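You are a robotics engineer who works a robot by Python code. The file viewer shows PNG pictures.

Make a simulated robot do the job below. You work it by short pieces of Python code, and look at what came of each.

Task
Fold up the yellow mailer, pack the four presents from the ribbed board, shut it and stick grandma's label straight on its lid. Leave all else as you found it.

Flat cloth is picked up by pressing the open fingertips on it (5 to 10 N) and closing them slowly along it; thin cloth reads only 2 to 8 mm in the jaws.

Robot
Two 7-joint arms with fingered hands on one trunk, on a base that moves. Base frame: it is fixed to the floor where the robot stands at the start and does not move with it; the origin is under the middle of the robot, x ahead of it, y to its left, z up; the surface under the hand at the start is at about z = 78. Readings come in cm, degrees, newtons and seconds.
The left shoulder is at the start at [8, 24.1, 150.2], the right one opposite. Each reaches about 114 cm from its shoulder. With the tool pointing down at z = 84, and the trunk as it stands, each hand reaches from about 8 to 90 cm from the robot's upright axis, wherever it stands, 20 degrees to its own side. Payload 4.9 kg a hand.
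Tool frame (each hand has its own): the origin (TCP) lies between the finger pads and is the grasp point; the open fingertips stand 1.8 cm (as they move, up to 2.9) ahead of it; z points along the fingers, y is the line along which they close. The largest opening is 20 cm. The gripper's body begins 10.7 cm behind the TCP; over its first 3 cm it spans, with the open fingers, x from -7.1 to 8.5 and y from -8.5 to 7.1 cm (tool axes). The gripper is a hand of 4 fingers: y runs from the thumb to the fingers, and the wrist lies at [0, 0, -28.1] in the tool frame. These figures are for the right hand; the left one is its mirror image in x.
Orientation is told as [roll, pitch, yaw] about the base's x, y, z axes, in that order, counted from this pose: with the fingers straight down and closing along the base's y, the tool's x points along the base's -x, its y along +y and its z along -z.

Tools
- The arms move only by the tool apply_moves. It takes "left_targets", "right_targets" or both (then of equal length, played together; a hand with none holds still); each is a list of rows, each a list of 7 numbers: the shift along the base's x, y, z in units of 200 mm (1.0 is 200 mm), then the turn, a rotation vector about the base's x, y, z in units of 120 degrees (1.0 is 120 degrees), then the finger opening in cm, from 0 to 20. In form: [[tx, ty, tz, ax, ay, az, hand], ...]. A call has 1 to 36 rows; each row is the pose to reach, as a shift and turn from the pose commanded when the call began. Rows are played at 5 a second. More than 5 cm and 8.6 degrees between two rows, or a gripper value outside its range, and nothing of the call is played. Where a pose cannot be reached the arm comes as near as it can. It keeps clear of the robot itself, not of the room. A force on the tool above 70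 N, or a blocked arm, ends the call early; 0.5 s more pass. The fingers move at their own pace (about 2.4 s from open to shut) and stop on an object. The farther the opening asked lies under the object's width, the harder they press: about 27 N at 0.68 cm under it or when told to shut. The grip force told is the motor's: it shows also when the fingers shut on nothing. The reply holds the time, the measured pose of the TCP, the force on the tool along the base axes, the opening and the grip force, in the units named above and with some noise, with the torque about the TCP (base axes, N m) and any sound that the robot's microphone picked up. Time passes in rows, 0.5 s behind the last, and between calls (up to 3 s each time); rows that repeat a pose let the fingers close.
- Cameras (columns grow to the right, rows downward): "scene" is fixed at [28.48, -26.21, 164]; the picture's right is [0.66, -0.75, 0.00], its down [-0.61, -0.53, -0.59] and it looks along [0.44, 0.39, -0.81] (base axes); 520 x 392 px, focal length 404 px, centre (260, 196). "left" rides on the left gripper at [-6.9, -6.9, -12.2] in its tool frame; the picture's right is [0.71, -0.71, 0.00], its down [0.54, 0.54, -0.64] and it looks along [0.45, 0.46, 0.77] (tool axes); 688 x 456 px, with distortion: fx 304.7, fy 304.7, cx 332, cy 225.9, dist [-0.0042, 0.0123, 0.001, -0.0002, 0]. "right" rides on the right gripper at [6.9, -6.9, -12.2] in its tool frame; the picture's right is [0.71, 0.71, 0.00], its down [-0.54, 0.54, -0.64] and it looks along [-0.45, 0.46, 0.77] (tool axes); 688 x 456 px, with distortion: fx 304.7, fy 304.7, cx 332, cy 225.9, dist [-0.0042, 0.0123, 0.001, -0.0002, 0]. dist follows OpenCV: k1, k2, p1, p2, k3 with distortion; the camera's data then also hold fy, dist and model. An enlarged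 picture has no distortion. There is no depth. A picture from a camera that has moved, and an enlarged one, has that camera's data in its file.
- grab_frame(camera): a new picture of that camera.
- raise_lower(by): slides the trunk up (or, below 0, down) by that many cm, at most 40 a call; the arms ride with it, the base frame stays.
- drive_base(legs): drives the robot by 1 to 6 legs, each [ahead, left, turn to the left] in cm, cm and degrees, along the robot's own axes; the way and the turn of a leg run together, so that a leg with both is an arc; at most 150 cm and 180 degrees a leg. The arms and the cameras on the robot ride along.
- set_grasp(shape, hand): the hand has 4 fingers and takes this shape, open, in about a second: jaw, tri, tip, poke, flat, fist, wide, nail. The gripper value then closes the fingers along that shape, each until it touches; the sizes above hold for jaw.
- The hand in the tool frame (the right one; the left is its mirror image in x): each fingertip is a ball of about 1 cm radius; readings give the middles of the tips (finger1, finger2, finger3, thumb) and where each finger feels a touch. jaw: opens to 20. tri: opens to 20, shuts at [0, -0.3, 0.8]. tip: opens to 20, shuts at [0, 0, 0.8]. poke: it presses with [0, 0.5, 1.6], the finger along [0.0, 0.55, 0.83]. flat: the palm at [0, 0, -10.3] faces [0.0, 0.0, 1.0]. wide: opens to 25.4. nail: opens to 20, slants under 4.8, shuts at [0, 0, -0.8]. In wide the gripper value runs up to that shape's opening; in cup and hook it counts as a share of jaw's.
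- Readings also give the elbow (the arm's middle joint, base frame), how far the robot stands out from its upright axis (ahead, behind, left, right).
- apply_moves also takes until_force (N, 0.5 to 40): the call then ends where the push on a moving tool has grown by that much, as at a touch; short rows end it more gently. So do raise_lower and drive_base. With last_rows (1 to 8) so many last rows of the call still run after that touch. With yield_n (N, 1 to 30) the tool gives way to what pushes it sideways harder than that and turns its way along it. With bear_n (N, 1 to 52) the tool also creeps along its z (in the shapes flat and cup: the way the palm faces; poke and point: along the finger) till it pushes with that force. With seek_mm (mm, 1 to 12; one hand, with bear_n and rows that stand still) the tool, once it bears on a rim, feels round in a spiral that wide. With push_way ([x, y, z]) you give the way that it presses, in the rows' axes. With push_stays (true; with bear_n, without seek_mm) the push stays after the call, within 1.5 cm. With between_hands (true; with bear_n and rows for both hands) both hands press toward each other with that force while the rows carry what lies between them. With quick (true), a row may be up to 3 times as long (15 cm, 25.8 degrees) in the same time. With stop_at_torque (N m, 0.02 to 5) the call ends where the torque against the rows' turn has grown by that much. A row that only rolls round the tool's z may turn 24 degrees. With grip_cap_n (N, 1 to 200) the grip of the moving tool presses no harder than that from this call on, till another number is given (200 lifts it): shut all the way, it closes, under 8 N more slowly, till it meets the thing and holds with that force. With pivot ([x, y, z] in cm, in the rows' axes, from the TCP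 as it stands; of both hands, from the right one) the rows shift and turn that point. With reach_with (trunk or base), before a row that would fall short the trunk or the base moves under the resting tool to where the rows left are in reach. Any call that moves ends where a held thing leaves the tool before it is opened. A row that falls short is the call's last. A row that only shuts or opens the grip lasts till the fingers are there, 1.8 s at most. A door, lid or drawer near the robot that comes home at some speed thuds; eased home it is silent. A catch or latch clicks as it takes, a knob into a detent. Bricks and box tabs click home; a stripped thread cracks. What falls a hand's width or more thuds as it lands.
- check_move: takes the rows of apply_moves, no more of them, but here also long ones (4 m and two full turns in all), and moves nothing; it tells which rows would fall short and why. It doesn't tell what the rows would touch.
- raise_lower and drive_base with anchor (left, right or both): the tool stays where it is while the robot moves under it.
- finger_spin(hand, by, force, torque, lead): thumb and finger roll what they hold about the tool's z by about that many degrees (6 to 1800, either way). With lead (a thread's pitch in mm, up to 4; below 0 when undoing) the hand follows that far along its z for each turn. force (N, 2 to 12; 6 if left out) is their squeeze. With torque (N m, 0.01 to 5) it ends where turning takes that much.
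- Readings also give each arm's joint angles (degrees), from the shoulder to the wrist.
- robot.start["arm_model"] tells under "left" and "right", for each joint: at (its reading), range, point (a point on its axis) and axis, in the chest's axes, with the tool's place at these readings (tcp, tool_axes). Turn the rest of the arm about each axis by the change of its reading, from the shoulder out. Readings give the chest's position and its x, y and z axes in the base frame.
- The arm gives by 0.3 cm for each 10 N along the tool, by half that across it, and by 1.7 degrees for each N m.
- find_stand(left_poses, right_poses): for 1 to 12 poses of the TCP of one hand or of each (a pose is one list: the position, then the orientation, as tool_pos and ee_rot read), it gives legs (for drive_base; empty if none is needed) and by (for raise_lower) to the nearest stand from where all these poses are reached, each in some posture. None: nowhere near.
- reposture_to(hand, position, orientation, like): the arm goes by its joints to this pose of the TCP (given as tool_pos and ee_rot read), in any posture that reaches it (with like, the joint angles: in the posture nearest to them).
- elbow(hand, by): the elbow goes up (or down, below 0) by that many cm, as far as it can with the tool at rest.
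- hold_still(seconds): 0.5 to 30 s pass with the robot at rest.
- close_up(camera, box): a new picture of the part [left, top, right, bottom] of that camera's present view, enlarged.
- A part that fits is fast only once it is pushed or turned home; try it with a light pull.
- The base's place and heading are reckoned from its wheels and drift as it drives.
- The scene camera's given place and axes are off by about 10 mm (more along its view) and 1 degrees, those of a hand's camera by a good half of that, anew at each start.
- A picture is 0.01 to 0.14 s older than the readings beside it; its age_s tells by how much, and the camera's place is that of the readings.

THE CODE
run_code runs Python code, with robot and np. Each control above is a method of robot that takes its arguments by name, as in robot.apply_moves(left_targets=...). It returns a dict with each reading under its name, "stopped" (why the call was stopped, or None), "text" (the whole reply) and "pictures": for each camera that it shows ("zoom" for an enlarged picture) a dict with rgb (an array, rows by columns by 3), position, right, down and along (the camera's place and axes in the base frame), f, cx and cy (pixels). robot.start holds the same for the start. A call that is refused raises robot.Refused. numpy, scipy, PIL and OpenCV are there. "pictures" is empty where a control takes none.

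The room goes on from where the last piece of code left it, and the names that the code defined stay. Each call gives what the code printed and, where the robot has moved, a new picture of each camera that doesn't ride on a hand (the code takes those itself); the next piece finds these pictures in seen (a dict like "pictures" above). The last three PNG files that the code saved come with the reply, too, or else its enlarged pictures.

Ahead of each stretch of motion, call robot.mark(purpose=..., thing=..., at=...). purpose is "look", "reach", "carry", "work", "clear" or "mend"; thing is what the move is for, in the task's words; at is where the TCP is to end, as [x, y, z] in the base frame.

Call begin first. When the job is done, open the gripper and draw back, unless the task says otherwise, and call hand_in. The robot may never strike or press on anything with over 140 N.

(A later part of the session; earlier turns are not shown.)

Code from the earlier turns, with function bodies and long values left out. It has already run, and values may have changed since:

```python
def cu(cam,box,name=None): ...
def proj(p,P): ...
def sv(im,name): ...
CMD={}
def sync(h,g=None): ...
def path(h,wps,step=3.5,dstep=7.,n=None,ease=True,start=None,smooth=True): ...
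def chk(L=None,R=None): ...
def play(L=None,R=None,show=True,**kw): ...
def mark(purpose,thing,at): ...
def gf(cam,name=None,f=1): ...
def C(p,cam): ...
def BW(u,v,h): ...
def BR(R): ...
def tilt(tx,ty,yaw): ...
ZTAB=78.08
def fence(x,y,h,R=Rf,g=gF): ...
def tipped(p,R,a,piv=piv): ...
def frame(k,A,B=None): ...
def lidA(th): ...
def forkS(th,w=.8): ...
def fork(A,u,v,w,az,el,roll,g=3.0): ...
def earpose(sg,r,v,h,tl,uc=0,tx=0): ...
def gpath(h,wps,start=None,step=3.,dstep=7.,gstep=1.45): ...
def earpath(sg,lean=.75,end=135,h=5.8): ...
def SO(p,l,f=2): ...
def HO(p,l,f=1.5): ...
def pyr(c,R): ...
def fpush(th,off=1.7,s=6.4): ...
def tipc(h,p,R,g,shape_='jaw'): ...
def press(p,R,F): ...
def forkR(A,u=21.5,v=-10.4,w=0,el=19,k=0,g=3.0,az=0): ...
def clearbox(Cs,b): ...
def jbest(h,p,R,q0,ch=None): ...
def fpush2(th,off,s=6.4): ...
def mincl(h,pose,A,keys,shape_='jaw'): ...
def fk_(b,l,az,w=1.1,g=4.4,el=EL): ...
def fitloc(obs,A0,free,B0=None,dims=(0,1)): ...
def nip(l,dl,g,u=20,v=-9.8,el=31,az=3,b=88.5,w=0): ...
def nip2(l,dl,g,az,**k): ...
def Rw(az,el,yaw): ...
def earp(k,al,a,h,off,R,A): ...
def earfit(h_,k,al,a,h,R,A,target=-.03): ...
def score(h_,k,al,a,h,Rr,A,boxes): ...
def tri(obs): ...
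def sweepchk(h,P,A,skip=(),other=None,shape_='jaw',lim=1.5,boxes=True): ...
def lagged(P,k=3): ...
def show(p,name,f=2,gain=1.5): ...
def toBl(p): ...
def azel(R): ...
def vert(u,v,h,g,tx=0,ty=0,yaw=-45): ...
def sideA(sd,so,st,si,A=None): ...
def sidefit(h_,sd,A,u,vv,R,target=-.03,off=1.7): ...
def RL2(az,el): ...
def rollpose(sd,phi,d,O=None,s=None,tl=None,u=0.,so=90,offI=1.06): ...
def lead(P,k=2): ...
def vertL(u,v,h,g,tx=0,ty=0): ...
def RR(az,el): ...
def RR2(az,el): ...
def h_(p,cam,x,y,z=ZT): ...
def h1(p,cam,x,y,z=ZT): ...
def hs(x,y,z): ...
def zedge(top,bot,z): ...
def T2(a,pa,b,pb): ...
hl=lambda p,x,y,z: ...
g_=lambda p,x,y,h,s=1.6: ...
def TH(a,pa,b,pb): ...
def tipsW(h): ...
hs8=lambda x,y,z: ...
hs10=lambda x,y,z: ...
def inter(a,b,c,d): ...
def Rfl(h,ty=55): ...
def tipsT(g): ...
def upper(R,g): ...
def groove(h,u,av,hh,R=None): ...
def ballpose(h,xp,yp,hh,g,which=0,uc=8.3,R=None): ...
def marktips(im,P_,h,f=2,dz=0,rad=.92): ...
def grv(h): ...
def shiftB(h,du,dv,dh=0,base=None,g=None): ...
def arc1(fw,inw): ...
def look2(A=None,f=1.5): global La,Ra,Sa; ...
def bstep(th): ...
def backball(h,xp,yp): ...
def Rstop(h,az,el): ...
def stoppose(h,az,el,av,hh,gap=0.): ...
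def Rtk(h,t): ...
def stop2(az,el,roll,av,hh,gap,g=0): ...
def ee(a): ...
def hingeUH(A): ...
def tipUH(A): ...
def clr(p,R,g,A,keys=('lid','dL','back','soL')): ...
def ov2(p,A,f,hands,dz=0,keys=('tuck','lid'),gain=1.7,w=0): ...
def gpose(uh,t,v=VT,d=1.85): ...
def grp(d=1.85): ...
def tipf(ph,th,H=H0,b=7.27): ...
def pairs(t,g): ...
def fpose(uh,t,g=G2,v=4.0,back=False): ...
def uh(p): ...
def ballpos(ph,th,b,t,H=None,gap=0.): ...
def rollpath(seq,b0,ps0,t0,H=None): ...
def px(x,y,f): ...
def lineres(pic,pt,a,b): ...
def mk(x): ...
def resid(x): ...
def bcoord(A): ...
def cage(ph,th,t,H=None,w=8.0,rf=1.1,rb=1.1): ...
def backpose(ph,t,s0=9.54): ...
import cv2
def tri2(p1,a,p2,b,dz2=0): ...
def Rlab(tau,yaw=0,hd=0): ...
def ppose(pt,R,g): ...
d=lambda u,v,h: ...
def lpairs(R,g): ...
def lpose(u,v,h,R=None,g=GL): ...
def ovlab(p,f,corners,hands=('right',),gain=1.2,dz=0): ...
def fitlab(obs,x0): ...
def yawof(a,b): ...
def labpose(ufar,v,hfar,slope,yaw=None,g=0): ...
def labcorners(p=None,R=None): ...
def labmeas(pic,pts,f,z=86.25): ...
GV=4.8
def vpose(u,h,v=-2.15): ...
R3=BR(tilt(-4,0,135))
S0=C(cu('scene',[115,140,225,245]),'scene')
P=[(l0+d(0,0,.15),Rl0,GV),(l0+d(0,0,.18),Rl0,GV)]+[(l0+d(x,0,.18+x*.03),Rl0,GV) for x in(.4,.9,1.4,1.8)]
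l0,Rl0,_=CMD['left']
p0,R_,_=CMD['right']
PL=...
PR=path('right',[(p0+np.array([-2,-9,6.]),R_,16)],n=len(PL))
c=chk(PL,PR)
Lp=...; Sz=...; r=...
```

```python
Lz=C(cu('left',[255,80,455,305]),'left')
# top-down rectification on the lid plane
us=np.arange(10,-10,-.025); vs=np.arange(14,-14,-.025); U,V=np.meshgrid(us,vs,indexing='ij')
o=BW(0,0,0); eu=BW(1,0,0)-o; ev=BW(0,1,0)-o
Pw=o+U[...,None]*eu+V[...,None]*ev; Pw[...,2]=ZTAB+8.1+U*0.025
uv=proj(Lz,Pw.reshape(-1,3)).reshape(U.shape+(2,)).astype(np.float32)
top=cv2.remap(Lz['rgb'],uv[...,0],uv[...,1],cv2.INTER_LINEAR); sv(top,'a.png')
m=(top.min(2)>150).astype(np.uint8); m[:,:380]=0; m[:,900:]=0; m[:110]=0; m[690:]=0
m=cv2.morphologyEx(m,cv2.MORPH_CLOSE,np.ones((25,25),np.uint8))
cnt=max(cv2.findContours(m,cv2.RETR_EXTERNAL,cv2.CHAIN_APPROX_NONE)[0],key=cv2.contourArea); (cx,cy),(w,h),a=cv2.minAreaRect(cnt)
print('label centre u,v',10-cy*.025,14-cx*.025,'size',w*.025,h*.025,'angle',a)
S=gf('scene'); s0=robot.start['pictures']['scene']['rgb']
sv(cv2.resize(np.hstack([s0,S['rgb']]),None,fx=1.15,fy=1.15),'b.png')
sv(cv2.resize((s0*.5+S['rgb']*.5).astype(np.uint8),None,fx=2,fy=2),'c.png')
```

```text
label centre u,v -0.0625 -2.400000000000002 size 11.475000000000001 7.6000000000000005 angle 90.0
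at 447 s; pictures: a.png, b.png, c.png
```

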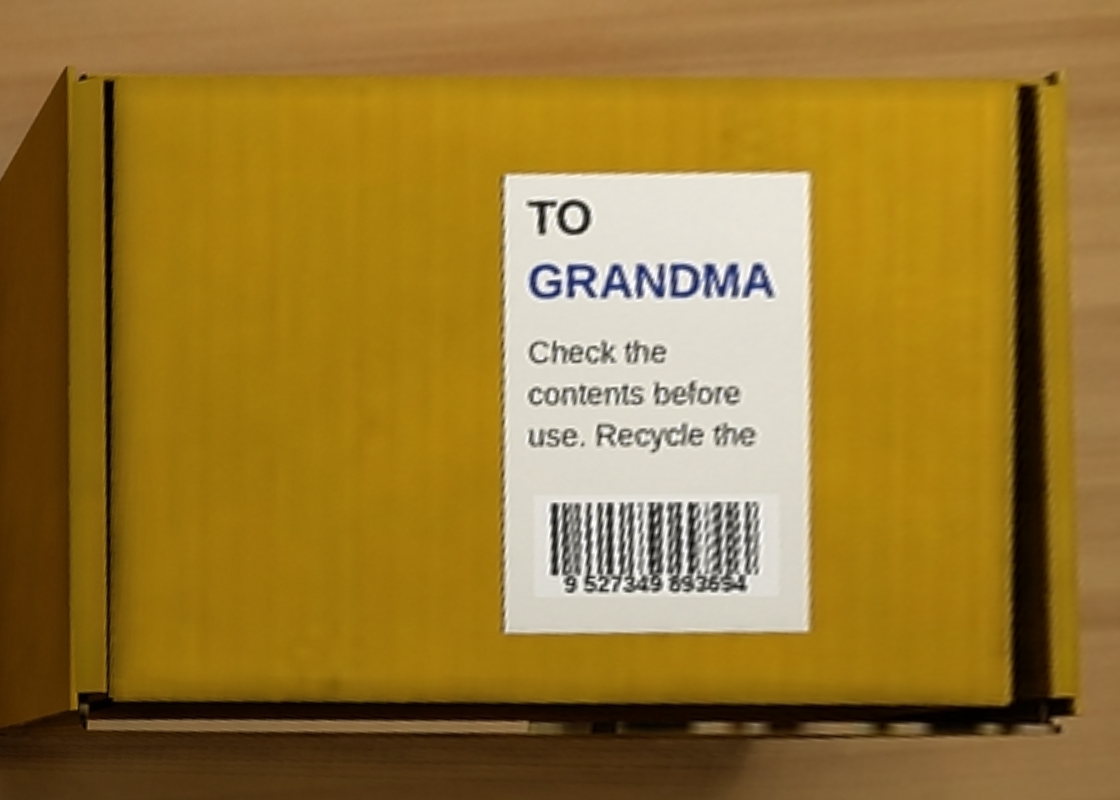

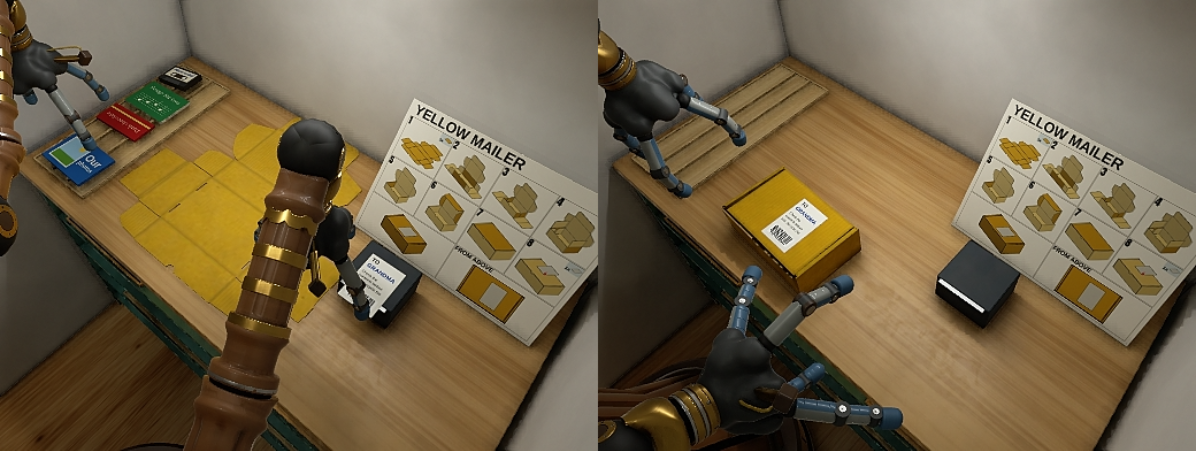

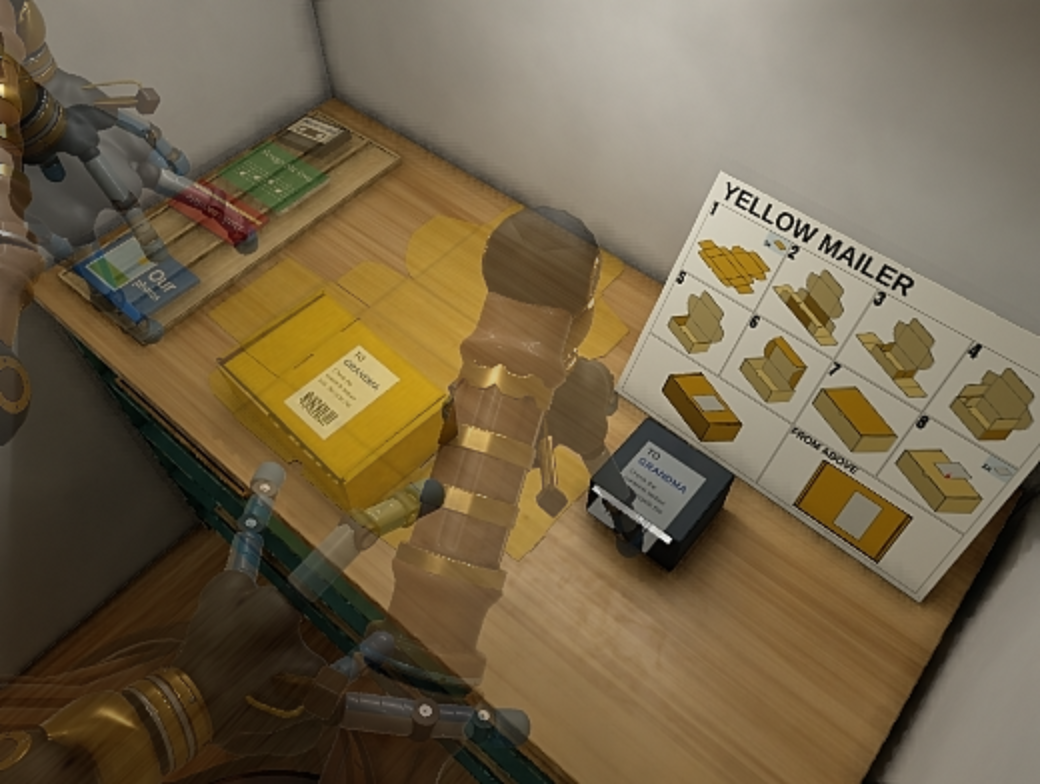

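Request:
hand_in()

```text
Handed in.
```

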